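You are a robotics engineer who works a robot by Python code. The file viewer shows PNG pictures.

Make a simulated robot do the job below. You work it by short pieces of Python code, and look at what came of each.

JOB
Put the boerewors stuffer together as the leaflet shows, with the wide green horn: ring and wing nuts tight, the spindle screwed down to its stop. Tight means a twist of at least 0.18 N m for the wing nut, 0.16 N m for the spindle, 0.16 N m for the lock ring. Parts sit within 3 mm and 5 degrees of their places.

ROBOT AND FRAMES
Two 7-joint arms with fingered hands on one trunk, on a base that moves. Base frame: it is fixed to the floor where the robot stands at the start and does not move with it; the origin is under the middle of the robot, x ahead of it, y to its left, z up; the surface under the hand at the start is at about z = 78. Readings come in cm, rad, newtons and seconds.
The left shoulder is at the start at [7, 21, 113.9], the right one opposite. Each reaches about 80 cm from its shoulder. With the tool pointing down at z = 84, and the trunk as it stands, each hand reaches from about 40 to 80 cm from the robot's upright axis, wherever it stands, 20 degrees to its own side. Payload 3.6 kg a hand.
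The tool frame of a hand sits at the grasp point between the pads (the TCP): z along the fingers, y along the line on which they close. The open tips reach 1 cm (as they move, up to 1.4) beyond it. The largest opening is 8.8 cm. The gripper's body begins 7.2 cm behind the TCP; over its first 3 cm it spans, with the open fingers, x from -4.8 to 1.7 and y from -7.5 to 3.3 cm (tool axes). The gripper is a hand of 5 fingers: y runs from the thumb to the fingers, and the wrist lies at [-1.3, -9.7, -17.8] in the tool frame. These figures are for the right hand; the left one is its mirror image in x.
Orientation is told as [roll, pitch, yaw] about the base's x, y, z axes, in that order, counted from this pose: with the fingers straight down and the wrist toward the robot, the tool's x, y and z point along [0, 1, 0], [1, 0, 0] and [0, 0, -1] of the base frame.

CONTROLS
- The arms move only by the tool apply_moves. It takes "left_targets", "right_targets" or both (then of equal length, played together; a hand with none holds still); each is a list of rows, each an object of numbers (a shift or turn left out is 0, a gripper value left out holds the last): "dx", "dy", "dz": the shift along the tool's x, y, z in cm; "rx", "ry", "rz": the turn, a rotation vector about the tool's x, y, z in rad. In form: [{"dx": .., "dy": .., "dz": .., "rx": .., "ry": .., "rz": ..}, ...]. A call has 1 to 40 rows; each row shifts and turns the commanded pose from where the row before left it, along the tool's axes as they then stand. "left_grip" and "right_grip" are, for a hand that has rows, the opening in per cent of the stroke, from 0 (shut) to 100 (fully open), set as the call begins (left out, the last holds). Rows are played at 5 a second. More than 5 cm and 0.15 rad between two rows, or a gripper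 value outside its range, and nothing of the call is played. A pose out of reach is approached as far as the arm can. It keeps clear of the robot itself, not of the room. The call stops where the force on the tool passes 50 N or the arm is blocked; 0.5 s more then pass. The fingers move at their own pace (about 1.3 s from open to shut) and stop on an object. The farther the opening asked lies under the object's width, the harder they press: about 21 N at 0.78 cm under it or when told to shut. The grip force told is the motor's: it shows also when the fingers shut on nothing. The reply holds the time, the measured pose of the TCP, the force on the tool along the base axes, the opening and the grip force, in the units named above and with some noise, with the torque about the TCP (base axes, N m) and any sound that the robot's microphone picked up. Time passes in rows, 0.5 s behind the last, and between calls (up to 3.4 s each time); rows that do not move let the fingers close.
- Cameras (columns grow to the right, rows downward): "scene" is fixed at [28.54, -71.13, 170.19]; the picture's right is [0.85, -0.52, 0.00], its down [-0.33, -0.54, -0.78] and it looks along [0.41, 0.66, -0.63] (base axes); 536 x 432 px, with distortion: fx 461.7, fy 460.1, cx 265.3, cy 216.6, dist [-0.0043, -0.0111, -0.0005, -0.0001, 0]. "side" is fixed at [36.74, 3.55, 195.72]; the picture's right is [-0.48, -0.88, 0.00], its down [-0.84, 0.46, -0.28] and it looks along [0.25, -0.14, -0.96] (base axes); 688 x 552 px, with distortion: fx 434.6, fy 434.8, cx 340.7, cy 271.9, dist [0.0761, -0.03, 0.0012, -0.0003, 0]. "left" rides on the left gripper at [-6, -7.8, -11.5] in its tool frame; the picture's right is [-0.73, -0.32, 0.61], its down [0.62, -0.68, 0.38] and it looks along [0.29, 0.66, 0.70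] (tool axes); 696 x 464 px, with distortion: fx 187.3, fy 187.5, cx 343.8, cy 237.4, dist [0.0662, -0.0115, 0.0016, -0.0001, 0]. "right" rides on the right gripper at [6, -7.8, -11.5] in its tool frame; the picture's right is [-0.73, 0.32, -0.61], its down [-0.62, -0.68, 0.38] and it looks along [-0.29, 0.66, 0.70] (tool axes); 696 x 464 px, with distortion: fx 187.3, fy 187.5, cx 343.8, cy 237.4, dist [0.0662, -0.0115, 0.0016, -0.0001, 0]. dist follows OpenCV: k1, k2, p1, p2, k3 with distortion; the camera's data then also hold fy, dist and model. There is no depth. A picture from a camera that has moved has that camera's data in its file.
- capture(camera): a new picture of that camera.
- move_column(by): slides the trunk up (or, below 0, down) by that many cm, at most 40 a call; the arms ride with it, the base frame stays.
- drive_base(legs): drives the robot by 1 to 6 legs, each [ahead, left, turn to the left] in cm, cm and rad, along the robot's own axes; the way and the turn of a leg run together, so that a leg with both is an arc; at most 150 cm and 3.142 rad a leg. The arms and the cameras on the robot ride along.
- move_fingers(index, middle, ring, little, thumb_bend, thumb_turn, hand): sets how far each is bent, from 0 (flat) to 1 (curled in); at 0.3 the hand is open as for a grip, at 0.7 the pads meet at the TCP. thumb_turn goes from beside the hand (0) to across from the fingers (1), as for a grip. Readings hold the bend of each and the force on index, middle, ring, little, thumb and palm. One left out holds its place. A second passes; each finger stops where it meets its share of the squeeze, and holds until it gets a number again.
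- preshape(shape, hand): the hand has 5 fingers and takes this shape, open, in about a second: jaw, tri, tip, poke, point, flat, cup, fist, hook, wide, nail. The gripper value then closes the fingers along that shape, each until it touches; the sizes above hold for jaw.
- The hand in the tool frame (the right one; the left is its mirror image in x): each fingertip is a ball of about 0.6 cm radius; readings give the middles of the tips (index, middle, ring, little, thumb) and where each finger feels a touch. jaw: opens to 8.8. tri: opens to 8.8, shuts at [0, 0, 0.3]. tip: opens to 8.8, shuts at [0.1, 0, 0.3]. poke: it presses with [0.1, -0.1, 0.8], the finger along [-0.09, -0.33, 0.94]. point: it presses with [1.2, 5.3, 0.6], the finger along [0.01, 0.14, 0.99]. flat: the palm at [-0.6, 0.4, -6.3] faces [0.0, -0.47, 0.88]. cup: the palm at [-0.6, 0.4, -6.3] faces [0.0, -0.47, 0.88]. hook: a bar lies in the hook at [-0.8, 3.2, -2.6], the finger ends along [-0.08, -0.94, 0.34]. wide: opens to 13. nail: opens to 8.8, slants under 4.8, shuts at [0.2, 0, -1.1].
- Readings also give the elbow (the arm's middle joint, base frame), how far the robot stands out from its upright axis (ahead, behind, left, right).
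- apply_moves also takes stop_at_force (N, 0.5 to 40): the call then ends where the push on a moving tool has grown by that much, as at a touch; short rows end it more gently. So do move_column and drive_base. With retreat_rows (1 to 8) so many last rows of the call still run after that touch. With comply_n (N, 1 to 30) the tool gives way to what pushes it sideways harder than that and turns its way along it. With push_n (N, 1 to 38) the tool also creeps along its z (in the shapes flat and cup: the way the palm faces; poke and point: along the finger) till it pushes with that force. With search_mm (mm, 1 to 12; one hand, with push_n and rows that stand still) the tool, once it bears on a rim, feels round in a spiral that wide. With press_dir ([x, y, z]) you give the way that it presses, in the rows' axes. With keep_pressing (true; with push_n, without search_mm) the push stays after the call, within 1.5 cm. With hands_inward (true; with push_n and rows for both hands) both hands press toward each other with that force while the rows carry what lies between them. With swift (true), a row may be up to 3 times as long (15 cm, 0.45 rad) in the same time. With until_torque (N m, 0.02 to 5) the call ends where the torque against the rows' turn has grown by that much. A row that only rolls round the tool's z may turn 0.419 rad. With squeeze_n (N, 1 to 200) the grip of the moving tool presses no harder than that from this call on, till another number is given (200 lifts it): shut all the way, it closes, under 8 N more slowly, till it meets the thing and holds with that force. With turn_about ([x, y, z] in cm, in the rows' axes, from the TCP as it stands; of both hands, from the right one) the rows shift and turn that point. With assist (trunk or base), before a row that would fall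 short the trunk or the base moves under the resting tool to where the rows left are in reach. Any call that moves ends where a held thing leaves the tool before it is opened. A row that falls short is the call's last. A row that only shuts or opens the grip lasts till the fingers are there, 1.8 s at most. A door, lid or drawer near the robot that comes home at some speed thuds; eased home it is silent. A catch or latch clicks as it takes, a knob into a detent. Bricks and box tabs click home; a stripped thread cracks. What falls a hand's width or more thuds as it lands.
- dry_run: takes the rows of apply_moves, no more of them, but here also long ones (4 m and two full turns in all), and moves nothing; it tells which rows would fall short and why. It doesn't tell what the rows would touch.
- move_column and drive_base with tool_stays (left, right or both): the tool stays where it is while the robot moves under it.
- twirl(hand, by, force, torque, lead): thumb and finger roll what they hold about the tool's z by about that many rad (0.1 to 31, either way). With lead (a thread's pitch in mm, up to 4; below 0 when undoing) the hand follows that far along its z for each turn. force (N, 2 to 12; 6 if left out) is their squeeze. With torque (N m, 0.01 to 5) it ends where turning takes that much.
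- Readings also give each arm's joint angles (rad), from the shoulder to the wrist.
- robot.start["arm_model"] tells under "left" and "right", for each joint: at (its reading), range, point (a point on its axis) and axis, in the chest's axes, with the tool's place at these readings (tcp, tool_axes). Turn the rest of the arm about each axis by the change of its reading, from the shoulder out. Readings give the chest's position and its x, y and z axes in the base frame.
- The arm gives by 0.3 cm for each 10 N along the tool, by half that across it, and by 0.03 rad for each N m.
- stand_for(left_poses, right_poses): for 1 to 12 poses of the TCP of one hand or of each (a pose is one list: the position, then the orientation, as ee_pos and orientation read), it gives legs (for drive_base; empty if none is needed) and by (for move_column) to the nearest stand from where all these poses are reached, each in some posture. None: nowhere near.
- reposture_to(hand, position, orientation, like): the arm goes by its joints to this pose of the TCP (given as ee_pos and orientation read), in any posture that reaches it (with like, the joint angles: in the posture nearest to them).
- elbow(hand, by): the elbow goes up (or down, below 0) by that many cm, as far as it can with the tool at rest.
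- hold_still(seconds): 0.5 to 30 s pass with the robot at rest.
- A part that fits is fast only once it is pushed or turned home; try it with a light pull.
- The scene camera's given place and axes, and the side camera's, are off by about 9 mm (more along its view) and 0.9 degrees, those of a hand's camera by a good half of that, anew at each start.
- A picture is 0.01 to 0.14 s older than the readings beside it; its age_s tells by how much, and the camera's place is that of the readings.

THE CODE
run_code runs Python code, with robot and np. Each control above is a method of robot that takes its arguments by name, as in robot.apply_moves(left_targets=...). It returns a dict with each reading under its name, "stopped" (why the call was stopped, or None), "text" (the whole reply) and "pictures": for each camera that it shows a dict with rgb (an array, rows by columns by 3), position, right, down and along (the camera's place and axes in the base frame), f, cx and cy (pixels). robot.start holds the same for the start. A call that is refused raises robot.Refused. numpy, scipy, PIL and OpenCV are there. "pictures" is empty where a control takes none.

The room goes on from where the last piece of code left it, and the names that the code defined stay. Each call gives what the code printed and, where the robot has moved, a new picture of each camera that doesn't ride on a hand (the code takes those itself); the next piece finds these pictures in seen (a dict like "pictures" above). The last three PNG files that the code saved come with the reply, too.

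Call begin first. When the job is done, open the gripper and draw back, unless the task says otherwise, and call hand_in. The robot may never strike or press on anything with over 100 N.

Request:
begin()

```text
The code runs in /workdir/runs/start0.
clock: 0.0
left_ee_pos: [52.36, 13.69, 121.64]
left_orientation: [0.001, 0.002, 0.001]
left_force: [-0.3, 0.3, 0.3]
left_wrist_torque: [-0.03, -0.01, 0.01]
left_grip_width: 8.76
left_grasp_force: 0.0
left_shape: jaw
left_bend: [0.3, 0.3, 0.3, 0.3, 0.3, 0.97]
left_finger forces: [0.0, 0.0, 0.0, 0.0, 0.0, 0.1]
left_fingertips: [[-0.57, 4.93, 0.23], [0.92, 4.98, 0.32], [2.28, 4.99, -0.02], [3.62, 4.81, -1.62], [-0.05, -4.99, 0.18]]
left_joint angles: [2.381, 0.661, -1.817, 1.691, 1.682, -1.412, 1.004]
left_elbow: [25.39, 37.86, 132.2]
right_ee_pos: [51.51, -23.92, 118.71]
right_orientation: [-0.001, 0.002, 0.001]
right_force: [0.8, -0.3, -0.3]
right_wrist_torque: [0.02, 0.0, 0.01]
right_grip_width: 8.79
right_grasp_force: 0.0
right_shape: jaw
right_bend: [0.3, 0.3, 0.3, 0.3, 0.3, 0.97]
right_finger forces: [0.0, 0.0, 0.1, 0.1, 0.0, 0.0]
right_fingertips: [[0.5, 4.95, 0.24], [-0.94, 4.98, 0.32], [-2.33, 4.95, -0.03], [-3.58, 4.79, -1.7], [-0.01, -4.92, 0.1]]
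right_joint angles: [-0.33, 2.386, 0.653, 1.81, 1.922, -1.035, 0.757]
right_elbow: [16.76, -40.89, 135.65]
trunk travel left (down, up): [-67.5, 26.5]
robot x, y, heading: [-0.57, 0.1, 0.003]
stands out: [58.7, 26.7, 44.8, 48.7]
chest position: [0.22, -0.04, 113.78]
chest axes: [[1.0, 0.0, -0.0025], [0.0, 1.0, 0.0003], [0.0025, -0.0003, 1.0]]
at 0 s; pictures: scene, side
```

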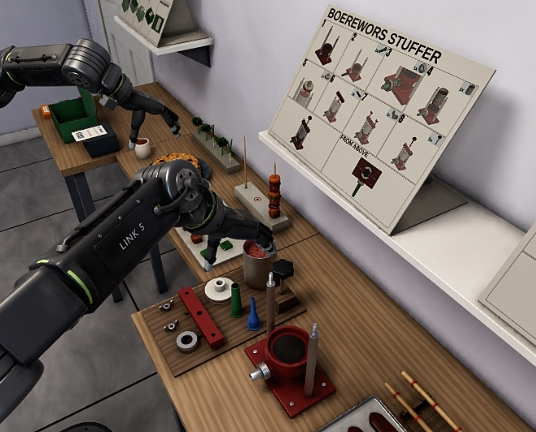

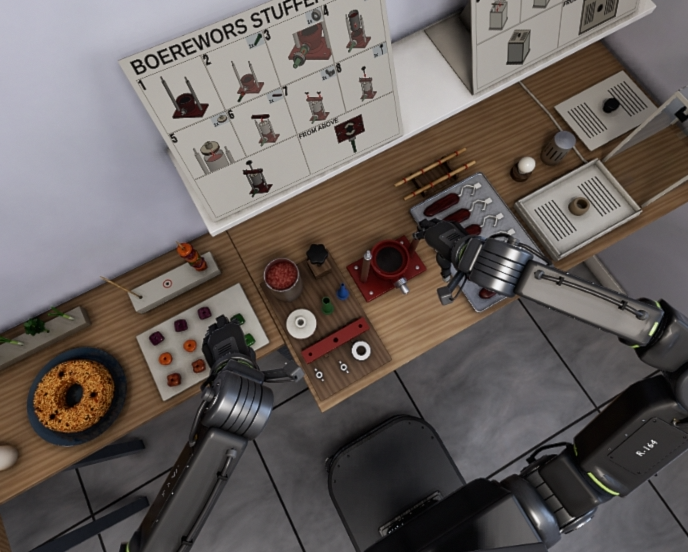

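```python
import numpy as np, cv2, os
from PIL import Image
print(robot.start.keys())
print(robot.start['arm_model'])
P={}
for c in ['scene','side','left','right']:
    r=robot.capture(camera=c)
    P[c]=r['pictures'][c]
    print(c,{k:v for k,v in P[c].items() if k!='rgb'})
def up(img,box,s):
    x0,y0,x1,y1=box
    return cv2.resize(img[y0:y1,x0:x1],None,fx=s,fy=s,interpolation=cv2.INTER_CUBIC)
Image.fromarray(up(P['scene']['rgb'],(260,0,510,240),5)).save('a.png')
Image.fromarray(np.vstack([P['left']['rgb'],P['right']['rgb']])).save('b.png')
Image.fromarray(up(P['side']['rgb'],(240,210,460,420),5)).save('c.png')
```

```text
dict_keys(['stopped', 'text', 'clock', 'left_ee_pos', 'left_orientation', 'left_force', 'left_wrist_torque', 'left_grip_width', 'left_grasp_force', 'left_shape', 'left_bend', 'left_finger forces', 'left_fingertips', 'left_joint angles', 'left_elbow', 'right_ee_pos', 'right_orientation', 'right_force', 'right_wrist_torque', 'right_grip_width', 'right_grasp_force', 'right_shape', 'right_bend', 'right_finger forces', 'right_fingertips', 'right_joint angles', 'right_elbow', 'trunk travel left (down, up)', 'robot x, y, heading', 'stands out', 'chest position', 'chest axes', 'pictures', 'arm_model'])
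{'left': {'at': [2.38045, 0.66218, -1.81689, 1.69122, 1.6818, -1.41197, 1.00426], 'range': [[-1.15192, 2.96706], [-0.40143, 2.56563], [-2.56563, 2.56563], [0.03491, 2.51327], [-2.86234, 2.86234], [-1.41372, 1.41372], [-3.00197, 3.00197]], 'point': [[6.72, 14.27, 0.03], [6.72, 21.06, 0.03], [11.71, 26.72, 5.29], [25.07, 37.7, 18.35], [31.67, 31.45, 21.91], [41.92, 14.95, 25.77], [45.24, 14.95, 21.39]], 'axis': [[0.0, -1.0, 0.0003], [-0.7257, 0.0002, 0.688], [-0.5426, -0.615, -0.5721], [0.6008, 0.1918, -0.776], [-0.5176, 0.8331, -0.1948], [-0.6719, -0.5368, -0.5103], [-0.6049, 0.0002, 0.7963]], 'slides': [False, False, False, False, False, False, False], 'tcp': [51.67, 13.69, 8.03], 'tool_axes': [[0.0, 1.0, -0.0003], [1.0, 0.0, 0.0039], [0.0039, -0.0003, -1.0]]}, 'right': {'at': [-0.33004, 2.38639, 0.65206, 1.81008, 1.92213, -1.03481, 0.75747], 'range': [[-1.15192, 2.96706], [-0.40143, 2.56563], [-2.56563, 2.56563], [0.03491, 2.51327], [-2.86234, 2.86234], [-1.41372, 1.41372], [-3.00197, 3.00197]], 'point': [[6.72, -14.2, 0.04], [6.72, -21.0, 0.04], [8.87, -27.3, 6.38], [16.49, -40.73, 21.6], [25.27, -36.85, 23.37], [41.22, -25.13, 22.78], [44.54, -25.12, 18.4]], 'axis': [[0.0, -1.0, 0.0003], [-0.9468, 0.0001, 0.3218], [0.2343, -0.6852, 0.6896], [-0.3993, 0.579, 0.7109], [0.8056, 0.5917, -0.0295], [0.5484, -0.7259, 0.415], [0.6041, 0.0008, -0.7969]], 'slides': [False, False, False, False, False, False, False], 'tcp': [50.96, -23.85, 5.03], 'tool_axes': [[-0.0012, 1.0, 0.0001], [1.0, 0.0012, 0.0029], [0.0029, 0.0001, -1.0]]}}
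scene {'position': array([ 28.54, -71.13, 170.19]), 'right': array([ 0.8529, -0.522 ,  0.    ]), 'down': array([-0.3275, -0.5351, -0.7787]), 'along': array([ 0.4065,  0.6642, -0.6274]), 'f': 461.7, 'cx': 265.3, 'cy': 216.6, 'fy': 460.1, 'dist': array([-0.0043, -0.0111, -0.0005, -0.0001,  0.    ]), 'model': 'radial', 'age_s': 0.027}
side {'position': array([ 36.74,   3.55, 195.72]), 'right': array([-0.4801, -0.8772,  0.    ]), 'down': array([-0.8408,  0.4602, -0.2849]), 'along': array([ 0.2499, -0.1368, -0.9586]), 'f': 434.6, 'cx': 340.7, 'cy': 271.9, 'fy': 434.8, 'dist': array([ 0.0761, -0.03  ,  0.0012, -0.0003,  0.    ]), 'model': 'radial', 'age_s': 0.032}
left {'position': array([ 44.51,   7.58, 133.28]), 'right': array([-0.3229, -0.7264, -0.6067]), 'down': array([-0.6815,  0.6232, -0.3835]), 'along': array([ 0.6567,  0.2896, -0.6963]), 'f': 187.3, 'cx': 343.8, 'cy': 237.4, 'fy': 187.5, 'dist': array([ 0.0662, -0.0115,  0.0016, -0.0001,  0.    ]), 'model': 'radial', 'age_s': 0.027}
right {'position': array([ 43.75, -18.05, 130.06]), 'right': array([ 0.325 , -0.7257,  0.6063]), 'down': array([-0.681 , -0.6244, -0.3824]), 'along': array([ 0.6562, -0.2886, -0.6972]), 'f': 187.3, 'cx': 343.8, 'cy': 237.4, 'fy': 187.5, 'dist': array([ 0.0662, -0.0115,  0.0016, -0.0001,  0.    ]), 'model': 'radial', 'age_s': 0.04}
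at 0 s; pictures: a.png, b.png, c.png
```

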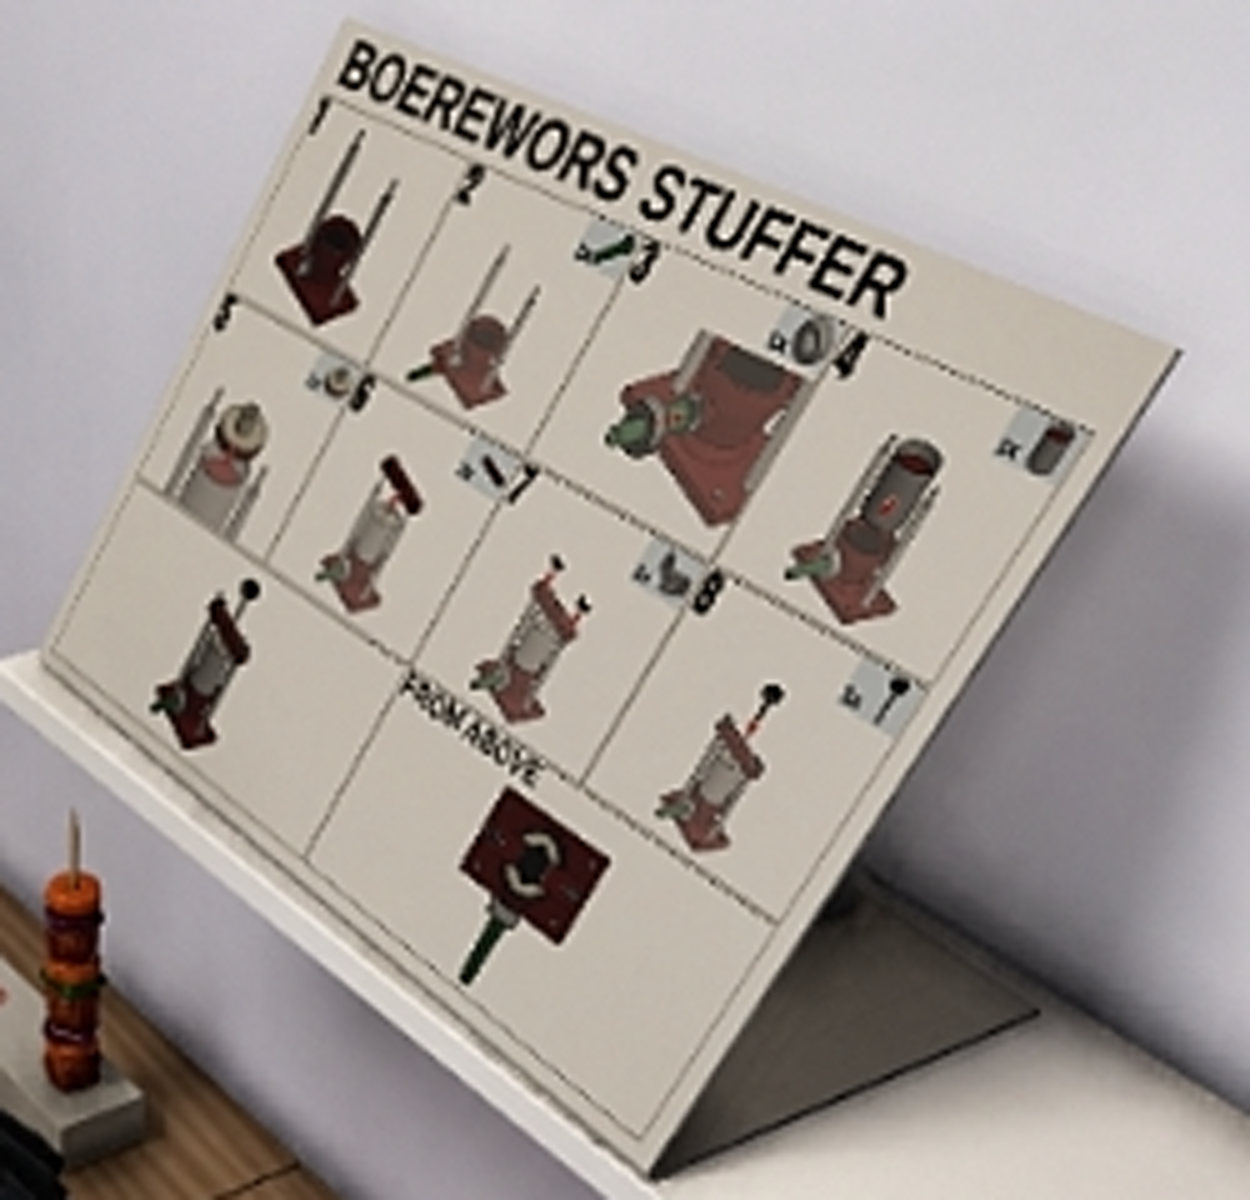

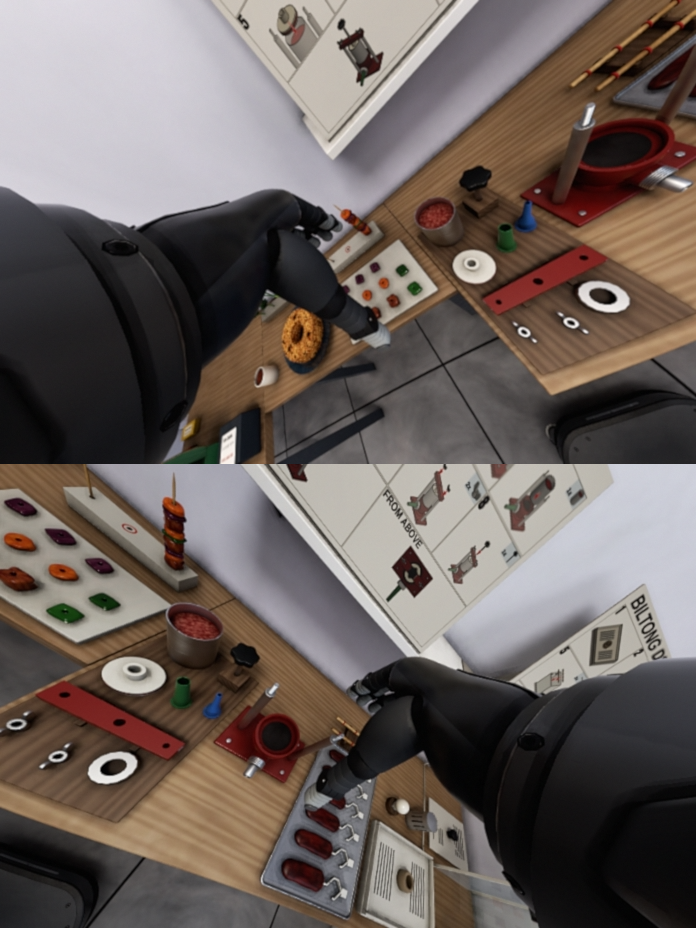

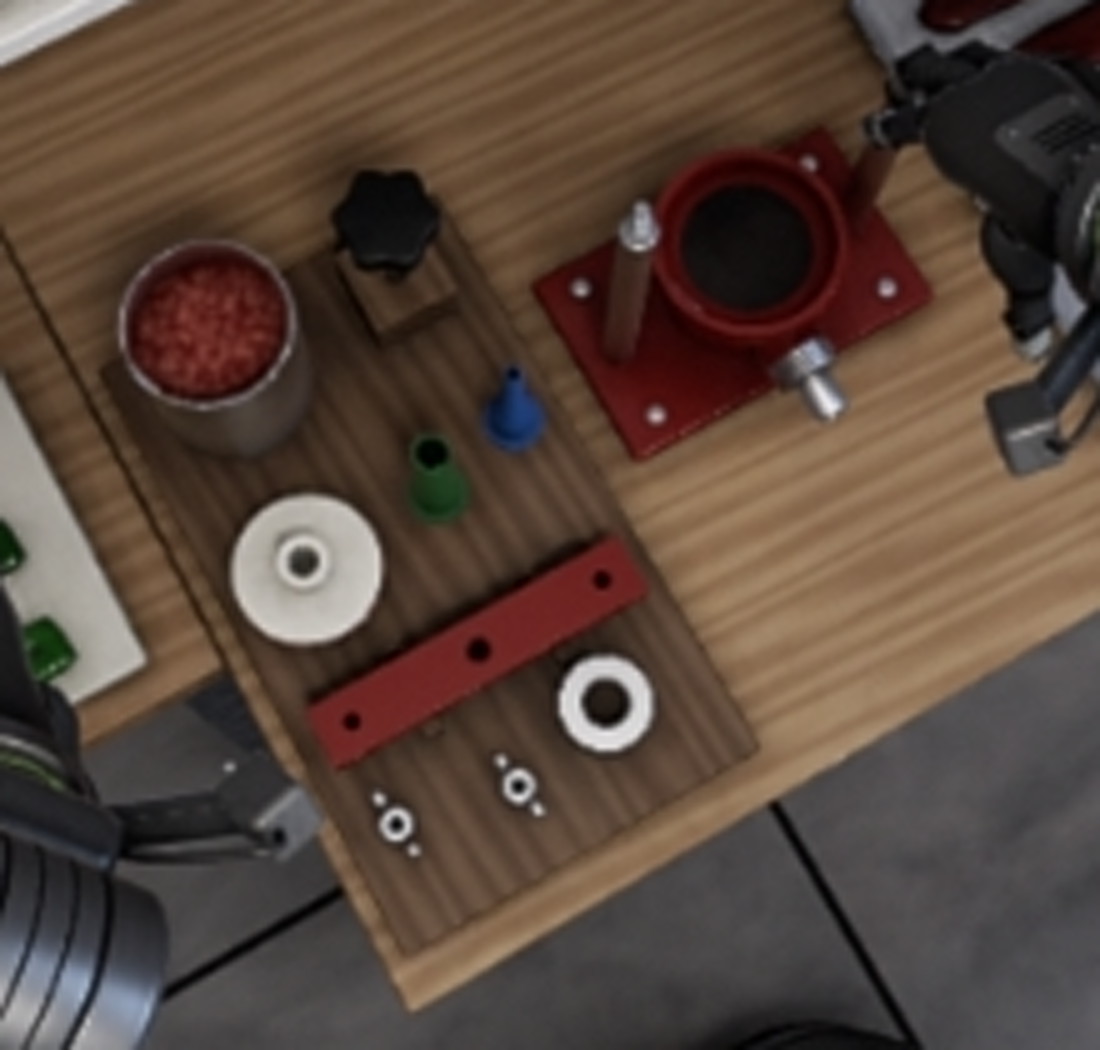

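```python
from scipy.spatial.transform import Rotation as Rot
from scipy.optimize import least_squares
np.set_printoptions(precision=3,suppress=True,linewidth=160)
R0=np.array([[0,1,0],[1,0,0],[0,0,-1.]]).T
def o2R(o): return Rot.from_euler('xyz',o).as_matrix()@R0
def R2o(R): return Rot.from_matrix(R@R0.T).as_euler('xyz')
def camR(c): return np.array([c['right'],c['down'],c['along']]).T
def Kmat(c): return np.array([[c['f'],0,c['cx']],[0,c['fy'],c['cy']],[0,0,1]])
def undist(c,uv):
    uv=np.array(uv,float).reshape(-1,2)
    xd=np.stack([(uv[:,0]-c['cx'])/c['f'],(uv[:,1]-c['cy'])/c['fy']],1)
    k1,k2,p1,p2,k3=c['dist']; x=xd.copy()
    for i in range(40):
        r2=(x**2).sum(1); rad=1+k1*r2+k2*r2**2+k3*r2**3
        dx=np.stack([2*p1*x[:,0]*x[:,1]+p2*(r2+2*x[:,0]**2),p1*(r2+2*x[:,1]**2)+2*p2*x[:,0]*x[:,1]],1)
        x=(xd-dx)/rad[:,None]
    return x
def ray(c,uv):
    x=undist(c,uv)[0]
    d=camR(c)@np.array([x[0],x[1],1]); return np.array(c['position'],float),d/np.linalg.norm(d)
def onz(c,uv,z):
    o,d=ray(c,uv); return o+d*(z-o[2])/d[2]
def proj(c,X):
    X=np.array(X,float).reshape(-1,3)
    q=(X-c['position'])@camR(c); x=q[:,:2]/q[:,2:]
    k1,k2,p1,p2,k3=c['dist']
    r2=(x**2).sum(1); rad=1+k1*r2+k2*r2**2+k3*r2**3
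    xd=x*rad[:,None]+np.stack([2*p1*x[:,0]*x[:,1]+p2*(r2+2*x[:,0]**2),p1*(r2+2*x[:,1]**2)+2*p2*x[:,0]*x[:,1]],1)
    return np.stack([xd[:,0]*c['f']+c['cx'],xd[:,1]*c['fy']+c['cy']],1)
def tri(obs):
    A=np.zeros((3,3));b=np.zeros(3);rs=[]
    for c,uv in obs:
        o,d=ray(c,uv);M=np.eye(3)-np.outer(d,d);A+=M;b+=M@o;rs.append((o,M))
    X=np.linalg.solve(A,b)
    return X,[round(float(np.linalg.norm(M@(X-o))),2) for o,M in rs]
def save(name,img): Image.fromarray(img).save(name)
def zoom(c,box,s,grid=10):
    img=c['rgb'] if isinstance(c,dict) else c
    x0,y0,x1,y1=[int(v) for v in box]
    x0=max(x0,0);y0=max(y0,0);x1=min(x1,img.shape[1]);y1=min(y1,img.shape[0])
    o=cv2.resize(img[y0:y1,x0:x1],None,fx=s,fy=s,interpolation=cv2.INTER_CUBIC).copy()
    if grid:
        for x in range((x0//grid+1)*grid,x1,grid):
            X=int((x-x0+.5)*s); cv2.line(o,(X,0),(X,8),(255,255,0),1)
            if x%(2*grid)==0: cv2.putText(o,str(x),(X-12,20),0,0.4,(255,255,0),1)
        for y in range((y0//grid+1)*grid,y1,grid):
            Y=int((y-y0+.5)*s); cv2.line(o,(0,Y),(8,Y),(255,255,0),1)
            if y%(2*grid)==0: cv2.putText(o,str(y),(10,Y+4),0,0.4,(255,255,0),1)
    return o
def S(x,y): return (240+(x+.5)/5-.5,210+(y+.5)/5-.5)
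sd=P['side'];sc=P['scene'];L=P['left'];Rr=P['right']
pts={
'ring':[(sd,S(606,703)),(sc,(187,341)),(L,(604,295)),(Rr,(113,766-464))],
'nutA':[(sd,S(396,823)),(sc,(167,305)),(L,(525,331)),(Rr,(15,724-464))],
'nutB':[(sd,S(518,786)),(sc,(171,326)),(L,(572,322)),(Rr,(57,757-464))],
'plunger':[(sd,S(303,562)),(sc,(219,285)),(L,(472,262)),(Rr,(135,669-464))],
'green':[(sd,S(431,452)),(sc,(235,286)),(L,(505,228)),(Rr,(183,681-464))],
'knob':[(sd,S(386,218)),(sc,(283,267)),(L,(476,176)),(Rr,(244,653-464))],
'postL':[(sd,S(641,208)),(sc,(271,274)),(L,(591,105)),(Rr,(275,685-464))],
'barc':[(sd,S(478,650)),(sc,(201,317)),(L,(546,278)),(Rr,(119,722-464))],
'spout':[(sd,S(830,408)),(sc,(252,377)),(L,(688,186)),(Rr,(248,776-464))],
'can':[(sd,S(208,323)),(sc,(260,248)),(L,(436,213)),(Rr,(194,620-464))],
}
for k,v in pts.items(): print(k,*tri(v))
R=o2R(robot.start['right_orientation']); print(R.T@(Rr['position']-np.array(robot.start['right_ee_pos'])), R.T@camR(Rr))
save('a.png',zoom(sc,(130,230,350,430),5))
save('b.png',zoom(sd,(120,0,410,240),4))
```

```text
ring [45.982 -7.298 82.448] [0.66, 0.71, 0.19, 0.21]
nutA [45.891  4.803 82.337] [0.73, 0.93, 0.15, 0.46]
nutB [44.51  -1.434 82.088] [0.68, 0.74, 0.19, 0.39]
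plunger [59.561  2.917 83.872] [0.61, 0.59, 0.35, 0.3]
green [60.031 -4.928 90.143] [0.4, 0.8, 0.05, 0.4]
knob [70.751 -8.348 93.605] [0.34, 1.0, 0.32, 0.7]
postL [ 62.155 -17.243 103.841] [0.14, 0.74, 0.12, 0.6]
barc [51.252 -3.266 83.653] [0.9, 0.92, 0.71, 0.49]
spout [ 53.07  -24.649  85.393] [0.32, 0.69, 0.04, 0.34]
can [70.57   1.719 91.959] [0.33, 0.93, 0.47, 0.62]
[  5.866  -7.777 -11.34 ] [[-0.727 -0.623 -0.289]
 [ 0.323 -0.681  0.657]
 [-0.606  0.384  0.696]]
at 0 s; pictures: a.png, b.png
```

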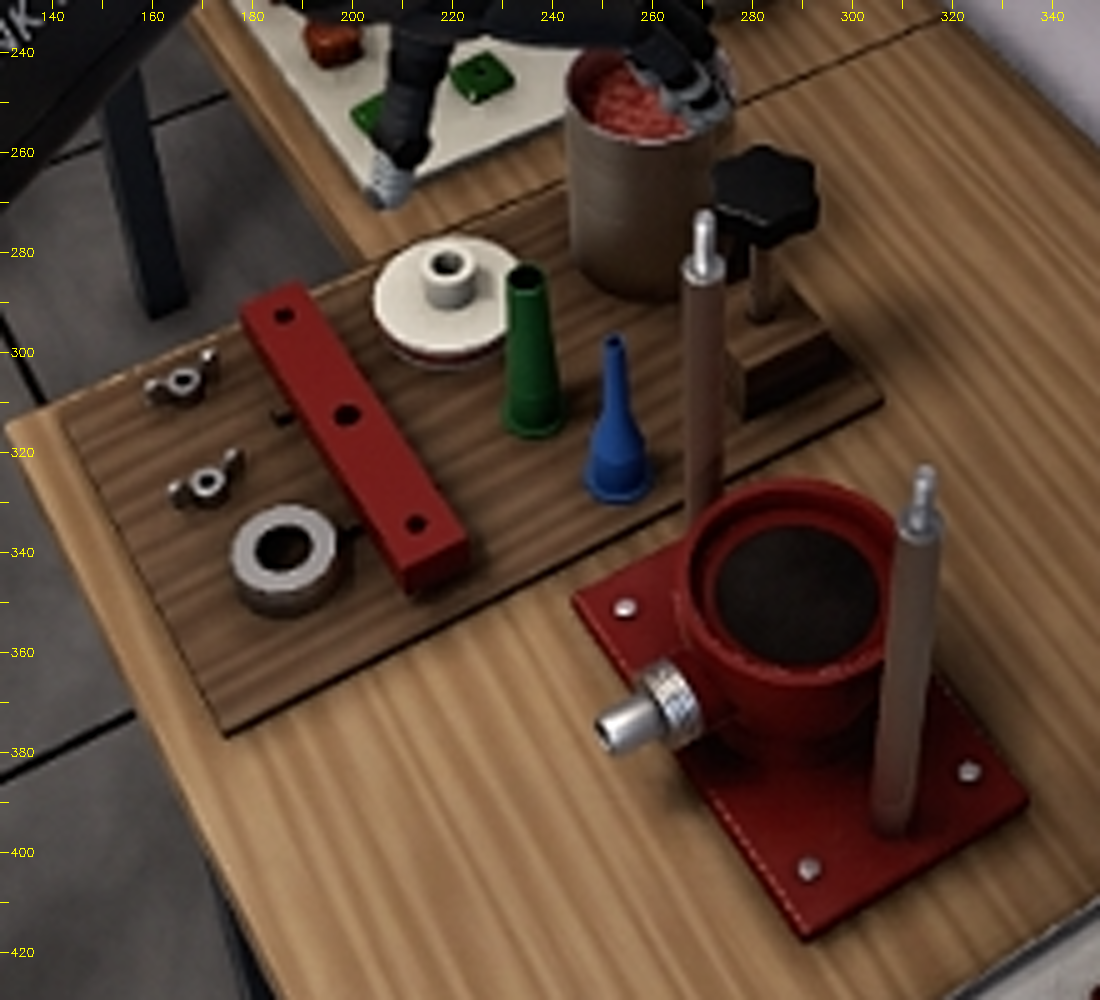

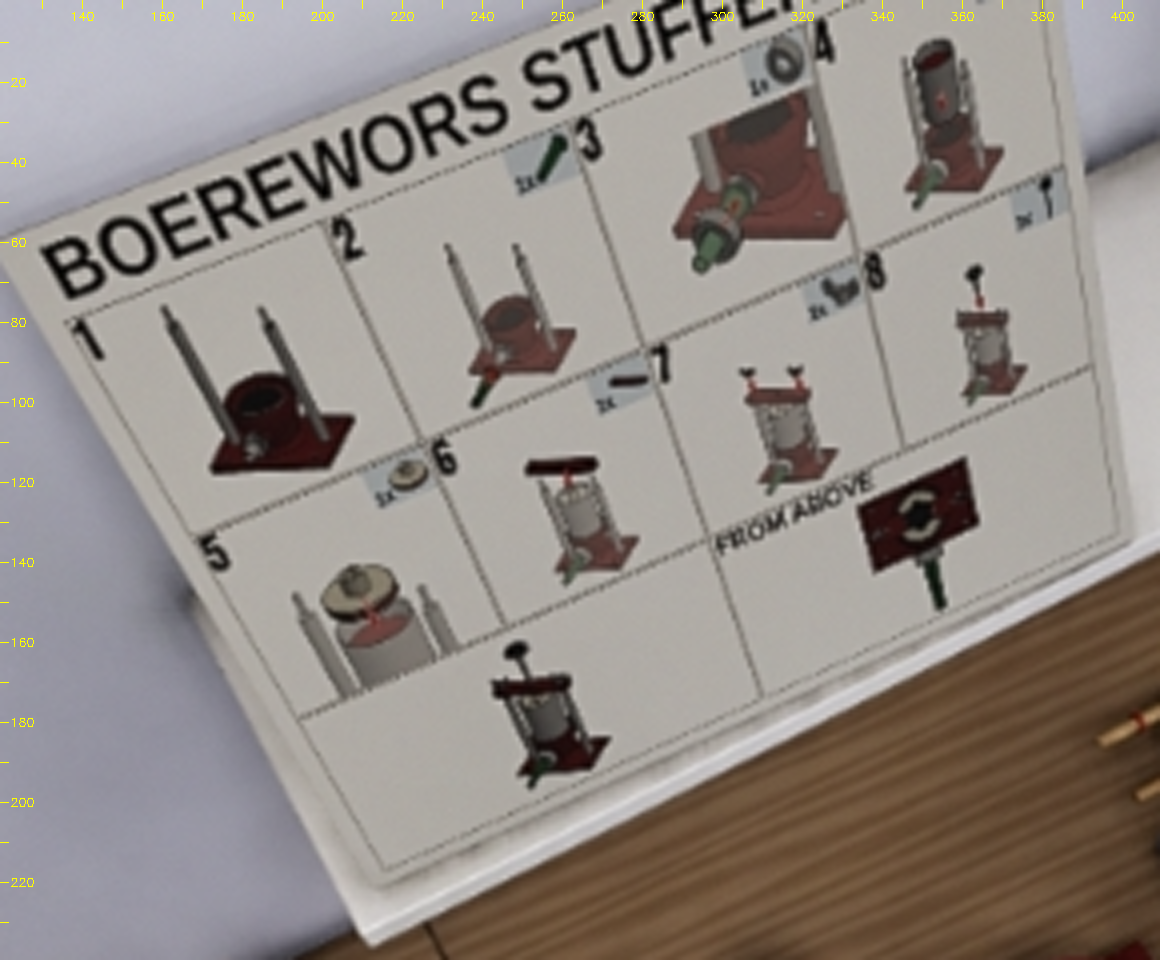

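```python
for k,v in {'leafBL':[(sd,(212,234)),(sc,(268,135))],'leafBR':[(sd,(402,135)),(sc,(390,235))],'leafTL':[(sd,(119,60)),(sc,(329,4))]}.items(): print(k,*tri(v))
A=[]
for i in range(8):
    r=robot.capture(camera='right'); A.append(list(r['right_ee_pos'])+list(r['right_orientation'])+list(r['right_force'])+list(r['right_wrist_torque'])+list(r['pictures']['right']['position'])+[r['clock']])
print(np.array(A)); print(r.keys()); print(r['text'])
r=robot.hold_still(seconds=1); print(r['text'])
```

```text
leafBL [ 77.333  10.004 117.328] [1.53, 1.53]
leafBR [ 76.446 -32.233 119.063] [0.4, 0.4]
leafTL [ 92.239   8.413 144.661] [0.36, 0.36]
Traceback (most recent call last):
  File "code3", line 5, in <module>
    r=robot.capture(camera='right'); A.append(list(r['right_ee_pos'])+list(r['right_orientation'])+list(r['right_force'])+list(r['right_wrist_torque'])+list(r['pictures']['right']['position'])+[r['clock']])
                                                   ~^^^^^^^^^^^^^^^^
KeyError: 'right_ee_pos'
at 0 s; pictures: none, as the robot has not moved
```

```python
print(r.keys()); print(r['text'])
A=[]
for i in range(6):
    r=robot.hold_still(seconds=0.5); c=robot.capture(camera='right')['pictures']['right']
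    A.append(list(r['right_ee_pos'])+list(r['right_orientation'])+list(r['right_force'])+list(r['right_wrist_torque'])+list(c['position'])+[r['clock']])
    print(c['position'],c['along'],c['right'])
print(np.array(A));print(r['text'])
import time
```

```text
dict_keys(['stopped', 'text', 'taken', 'pictures'])
taken
[ 43.9  -18.07 130.22] [ 0.655 -0.289 -0.698] [ 0.325 -0.726  0.606]
[ 43.89 -18.08 130.21] [ 0.655 -0.289 -0.698] [ 0.325 -0.726  0.606]
[ 43.89 -18.08 130.22] [ 0.655 -0.289 -0.698] [ 0.325 -0.726  0.606]
[ 43.89 -18.08 130.22] [ 0.655 -0.289 -0.698] [ 0.325 -0.726  0.606]
[ 43.89 -18.08 130.22] [ 0.655 -0.289 -0.698] [ 0.325 -0.726  0.606]
[ 43.89 -18.08 130.22] [ 0.655 -0.289 -0.698] [ 0.325 -0.726  0.606]
[[ 51.56  -23.9   118.73    0.001   0.004   0.001   0.4     0.5    -0.3     0.      0.      0.01   43.9   -18.07  130.22    0.5  ]
 [ 51.55  -23.9   118.73    0.001   0.004   0.001  -1.      0.9     0.2    -0.03    0.02    0.01   43.89  -18.08  130.21    1.   ]
 [ 51.55  -23.91  118.74    0.001   0.004   0.001   0.6    -0.4    -0.1     0.01    0.01    0.02   43.89  -18.08  130.22    1.5  ]
 [ 51.55  -23.91  118.74    0.001   0.004   0.001  -0.2    -1.3    -0.4    -0.02    0.01    0.     43.89  -18.08  130.22    2.   ]
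 [ 51.55  -23.91  118.73    0.001   0.004   0.001   0.2    -0.2     0.     -0.02    0.01   -0.04   43.89  -18.08  130.22    2.5  ]
 [ 51.55  -23.91  118.74    0.001   0.004   0.001   0.7     0.1     0.     -0.01   -0.02   -0.02   43.89  -18.08  130.22    3.1  ]]
clock: 3.1
left_ee_pos: [52.4, 13.71, 121.68]
left_orientation: [0.001, 0.002, 0.001]
left_force: [-0.8, 0.1, -0.2]
left_mean force: [-0.11, 0.14, 0.13]
left_wrist_torque: [0.03, 0.0, -0.01]
left_grip_width: 8.76
left_grasp_force: 0.1
left_shape: jaw
left_bend: [0.3, 0.3, 0.3, 0.3, 0.3, 0.97]
left_finger forces: [0.0, 0.1, 0.1, 0.0, 0.0, 0.1]
left_fingertips: [[-0.57, 4.93, 0.23], [0.92, 4.98, 0.32], [2.28, 4.99, -0.02], [3.62, 4.81, -1.62], [-0.05, -4.99, 0.18]]
left_joint angles: [2.381, 0.661, -1.817, 1.688, 1.682, -1.414, 1.002]
left_elbow: [25.21, 37.52, 132.04]
right_ee_pos: [51.55, -23.91, 118.74]
right_orientation: [0.001, 0.004, 0.001]
right_force: [0.7, 0.1, 0.0]
right_mean force: [0.01, -0.28, 0.2]
right_wrist_torque: [-0.01, -0.02, -0.02]
right_grip_width: 8.79
right_grasp_force: 0.1
right_shape: jaw
right_bend: [0.3, 0.3, 0.3, 0.3, 0.3, 0.97]
right_finger forces: [0.0, 0.0, 0.0, 0.0, 0.1, 0.0]
right_fingertips: [[0.5, 4.95, 0.24], [-0.94, 4.98, 0.32], [-2.33, 4.95, -0.03], [-3.58, 4.79, -1.7], [-0.01, -4.92, 0.1]]
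right_joint angles: [-0.332, 2.388, 0.653, 1.806, 1.925, -1.035, 0.756]
right_elbow: [17.09, -40.65, 135.37]
trunk travel left (down, up): [-67.5, 26.5]
robot x, y, heading: [-0.57, 0.1, 0.003]
stands out: [58.7, 26.7, 44.7, 48.7]
chest position: [0.22, -0.04, 113.78]
chest axes: [[1.0, 0.0, -0.0025], [0.0, 1.0, 0.0003], [0.0025, -0.0003, 1.0]]
at 3 s; pictures: scene, side
```

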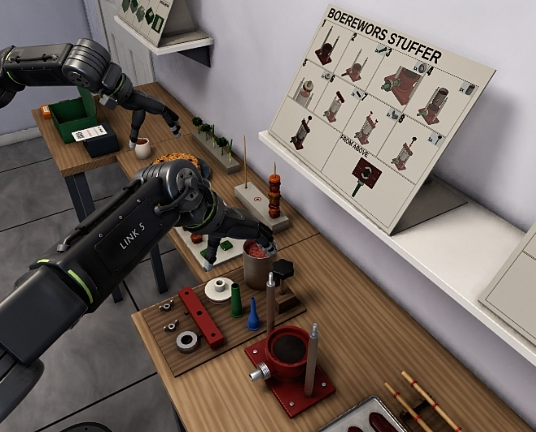

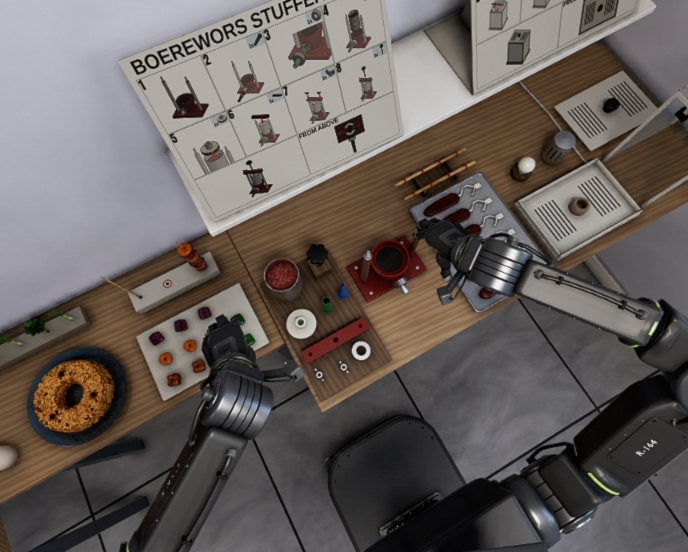

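```python
ST={'r':r}
def upd(r):
    if 'right_ee_pos' in r: ST['r']=r
    return r
def pose(h): 
    r=ST['r']; return np.array(r[h+'_ee_pos'],float),o2R(r[h+'_orientation'])
def brief(h,r=None,fing=False):
    r=r or ST['r']
    s=f"t{r['clock']} {h} p{r[h+'_ee_pos']} o{r[h+'_orientation']} F{r.get(h+'_mean force',r[h+'_force'])} T{r[h+'_wrist_torque']} w{r[h+'_grip_width']} g{r[h+'_grasp_force']} ff{r[h+'_finger forces']} stop={r['stopped']}"
    ex=[l for l in r['text'].split('\n') if not l.startswith(('left_','right_','clock','trunk travel','robot x','stands out','chest '))]
    if ex: s+=' | '+' / '.join(ex)
    if fing: s+=f"\n   tips{r[h+'_fingertips']} bend{r[h+'_bend']} q{r[h+'_joint angles']} elbow{r[h+'_elbow']}"
    print(s)
def rows_between(p0,Ra,p1,Rb,step=2.5,rstep=0.1,nmin=1):
    rv=Rot.from_matrix(Ra.T@Rb).as_rotvec()
    n=int(max(nmin,np.ceil(np.linalg.norm(p1-p0)/step),np.ceil(np.linalg.norm(rv)/rstep)))
    rows=[];Rc=Ra.copy();dR=Rot.from_rotvec(rv/n).as_matrix()
    for i in range(n):
        d=Rc.T@(p1-p0)/n
        rows.append(dict(dx=float(d[0]),dy=float(d[1]),dz=float(d[2]),rx=float(rv[0]/n),ry=float(rv[1]/n),rz=float(rv[2]/n)))
        Rc=Rc@dR
    return rows
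def mv(h,rows,grip=None,quiet=False,**kw):
    a={h+'_targets':rows}
    if grip is not None: a[h+'_grip']=grip
    r=upd(robot.apply_moves(**a,**kw))
    if not quiet: brief(h,r)
    return r
def asR(o): 
    o=np.array(o,float); return o if o.shape==(3,3) else o2R(o)
def goto(h,p=None,o=None,step=2.5,rstep=0.1,grip=None,quiet=False,**kw):
    p0,Ra=pose(h); p1=p0 if p is None else np.array(p,float); Rb=Ra if o is None else asR(o)
    rows=rows_between(p0,Ra,p1,Rb,step,rstep)
    for i in range(0,len(rows),40):
        r=mv(h,rows[i:i+40],grip,quiet,**kw)
        if r['stopped']: break
    return r
def dry(h,wps):
    p0,Ra=pose(h);rows=[]
    for p,o in wps:
        p=np.array(p,float);Rb=asR(o)
        rows+=rows_between(p0,Ra,p,Rb,step=12,rstep=0.4);p0,Ra=p,Rb
    r=robot.dry_run(**{h+'_targets':rows}); print(len(rows),'rows:',r['text']); return r
SH=[]
def cap(h,tag=''):
    r=upd(robot.hold_still(seconds=0.5))
    c=dict(robot.capture(camera=h)['pictures'][h]); c['name']=h; c['tag']=tag
    if h in('left','right'): c['tp'],c['tR']=pose(h)
    SH.append(c); c['id']=len(SH)-1
    return c
dry('right',[([68,-22,134],[0,-0.45,0])])
```

```text
2 rows: right hand would fall short: row 2 (row 2: joint 2 at its end (1 is at the shoulder); short by 1.0 cm and 0.017 rad; another posture of the arm reaches the last pose; with assist the robot looks for a place from which the rows are in reach)
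right fingertips at the last pose, as now bent (base frame): [[72.3, -21.5, 136.0], [72.5, -22.9, 135.9], [72.3, -24.3, 136.2], [71.4, -25.6, 137.6], [63.4, -22.0, 131.8]]
at 3 s; pictures: scene, side
```

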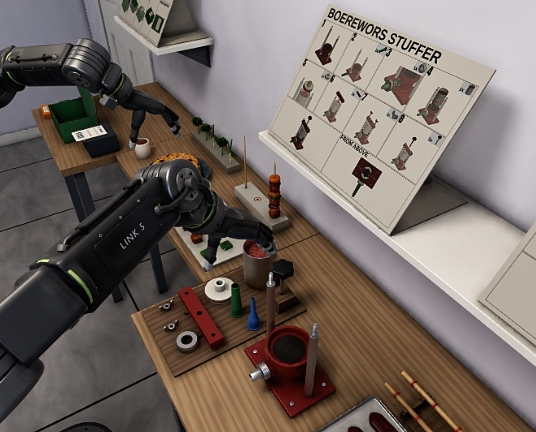

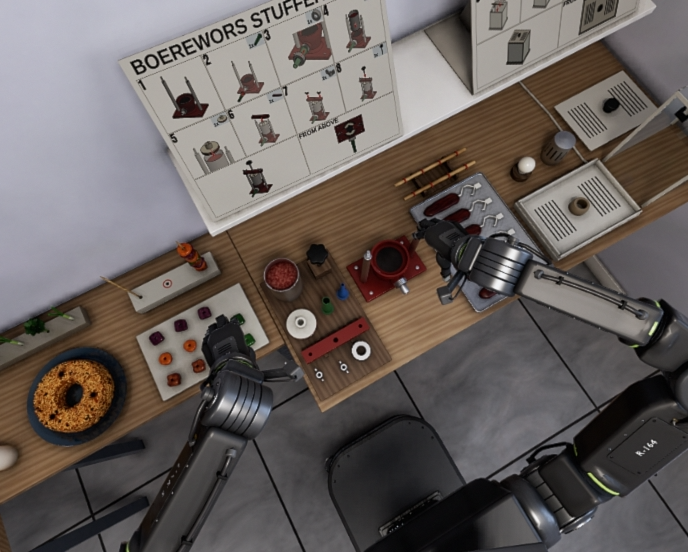

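```python
dry('right',[([70,-22,132],[0,-0.55,0])])
goto('right',[70,-22,132],[0,-0.55,0])
c=cap('right','leaf')
def rect(c,TL,ex,ey,W,H,s):
    xs,ys=np.meshgrid(np.arange(int(W*s))/s,np.arange(int(H*s))/s)
    X=np.array(TL)+xs[...,None]*np.array(ex)+ys[...,None]*np.array(ey)
    uv=proj(c,X.reshape(-1,3)).reshape(xs.shape+(2,)).astype(np.float32)
    return cv2.remap(c['rgb'],uv[...,0],uv[...,1],cv2.INTER_CUBIC)
save('a.png',c['rgb'])
ey=np.array([-15,0,-26.5]);ey=ey/np.linalg.norm(ey)
save('b.png',rect(c,[92.5,12,145.5],[0,-1,0],ey,48,34,28))
```

```text
2 rows: every row is in reach
right fingertips at the last pose, as now bent (base frame): [[74.1, -21.5, 134.4], [74.2, -22.9, 134.4], [74.1, -24.3, 134.7], [73.1, -25.6, 135.9], [65.6, -22.0, 129.3]]
t6.4 right p[69.92, -21.98, 131.9] o[0.0, -0.549, -0.001] F[0.9, 0.6, -0.2] T[0.03, 0.01, -0.01] w8.77 g0.0 ff[0.0, 0.1, 0.1, 0.1, 0.0, 0.1] stop=None | right joints allow a turn about the tool's z of: [0.0, -0.524]
at 7 s; pictures: scene, side, a.png, b.png
```

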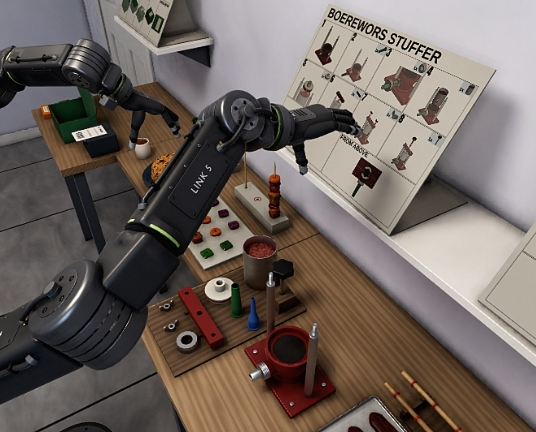

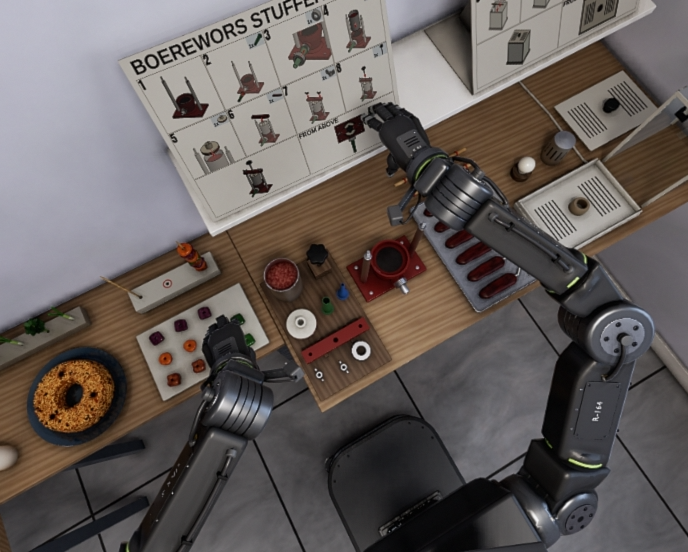

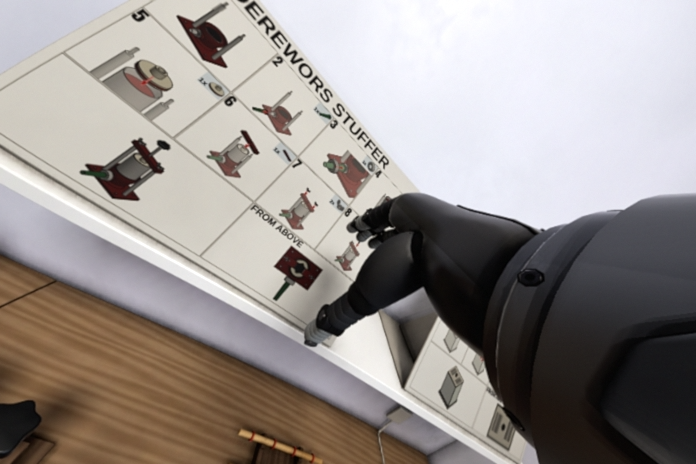

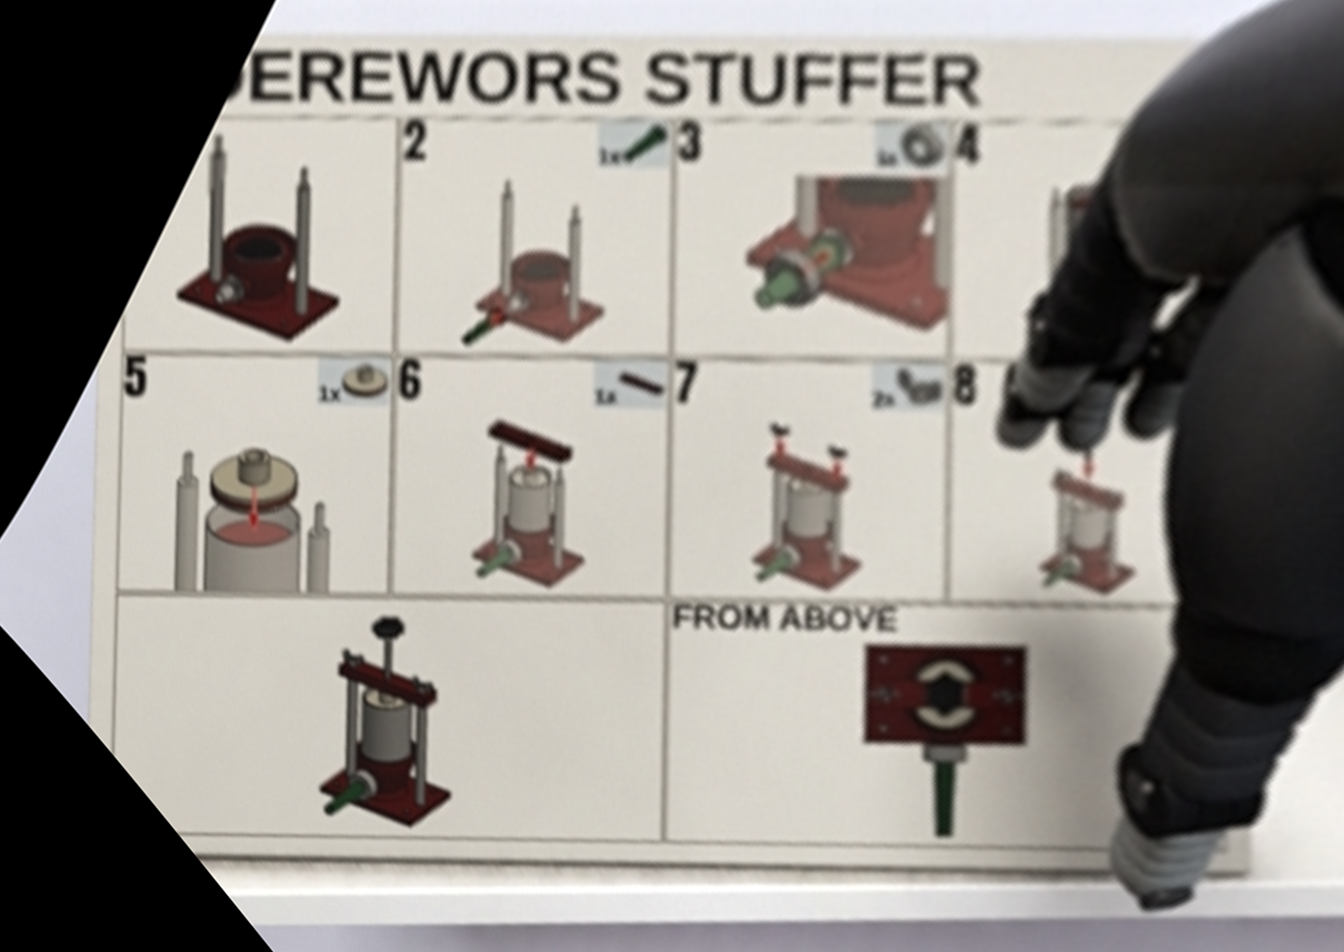

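```python
AM=robot.start['arm_model']
def fk(h,q,r=None):
    r=r or ST['r'];m=AM[h]
    Rc=np.eye(3);tc=np.zeros(3);pts=[];axs=[]
    for i in range(7):
        a=np.array(m['axis'][i]);a=a/np.linalg.norm(a);p=np.array(m['point'][i])
        pts.append(Rc@p+tc);axs.append(Rc@a)
        Ri=Rot.from_rotvec(a*(q[i]-m['at'][i])).as_matrix()
        tc=Rc@(p-Ri@p)+tc;Rc=Rc@Ri
    C=np.array(r['chest axes']).T;cp=np.array(r['chest position'])
    return C@(Rc@np.array(m['tcp'])+tc)+cp, C@Rc@np.array(m['tool_axes']).T, np.array([C@p+cp for p in pts]), np.array([C@a for a in axs])
p,R,pts,_=fk('right',ST['r']['right_joint angles']);print(p,R2o(R),pts,ST['r']['right_elbow'])
goto('right',[52,-20,112],[0,0,0]); c1=cap('right','v1'); brief('right',fing=True)
goto('right',[52,-8,102],[0,0,0]); c2=cap('right','v2'); brief('right',fing=True)
save('a.png',np.vstack([c1['rgb'],c2['rgb']]))
```

```text
[ 69.559 -21.859 132.069] [ 0.    -0.549 -0.   ] [[  7.07  -14.24  113.858]
 [  7.069 -21.04  113.858]
 [ 12.775 -26.098 118.993]
 [ 27.864 -35.602 131.325]
 [ 36.25  -33.231 135.722]
 [ 52.011 -23.126 142.171]
 [ 57.124 -23.12  140.154]] [27.57, -35.5, 131.21]
t9.9 right p[52.01, -20.15, 112.11] o[-0.004, -0.002, 0.0] F[0.3, 1.0, -0.4] T[0.01, 0.0, -0.01] w8.77 g0.0 ff[0.0, 0.1, 0.0, 0.0, 0.0, 0.1] stop=None | right joints allow a turn about the tool's z of: [0.698, -1.571]
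t10.4 right p[52.0, -20.13, 112.12] o[-0.004, -0.002, 0.0] F[-0.06, 0.4, 0.2] T[0.01, -0.03, 0.02] w8.77 g0.0 ff[0.1, 0.0, 0.0, 0.0, 0.1, 0.0] stop=None
   tips[[0.5, 4.95, 0.24], [-0.94, 4.98, 0.32], [-2.33, 4.95, -0.03], [-3.58, 4.79, -1.7], [-0.01, -4.92, 0.1]] bend[0.3, 0.3, 0.3, 0.3, 0.3, 0.97] q[-0.74, 2.258, 1.065, 1.951, 1.541, -1.192, 1.042] elbow[22.26, -43.34, 128.77]
t12.4 right p[51.98, -7.72, 102.03] o[-0.004, -0.002, -0.002] F[0.1, -0.4, 0.5] T[0.0, 0.0, 0.0] w8.77 g0.1 ff[0.0, 0.0, 0.0, 0.1, 0.0, 0.0] stop=None | right joints allow a turn about the tool's z of: [0.0, -1.745]
t12.9 right p[52.06, -7.81, 102.05] o[-0.004, -0.002, 0.0] F[-0.16, 0.22, -0.18] T[0.0, -0.03, 0.03] w8.77 g0.1 ff[0.0, 0.0, 0.1, 0.0, 0.0, 0.1] stop=None
   tips[[0.5, 4.95, 0.24], [-0.94, 4.98, 0.32], [-2.33, 4.95, -0.03], [-3.58, 4.79, -1.7], [-0.01, -4.92, 0.1]] bend[0.3, 0.3, 0.3, 0.3, 0.3, 0.97] q[-1.07, 2.56, 1.185, 1.99, 1.248, -1.208, 1.492] elbow[31.3, -35.75, 126.11]
at 13 s; pictures: scene, side, a.png
```

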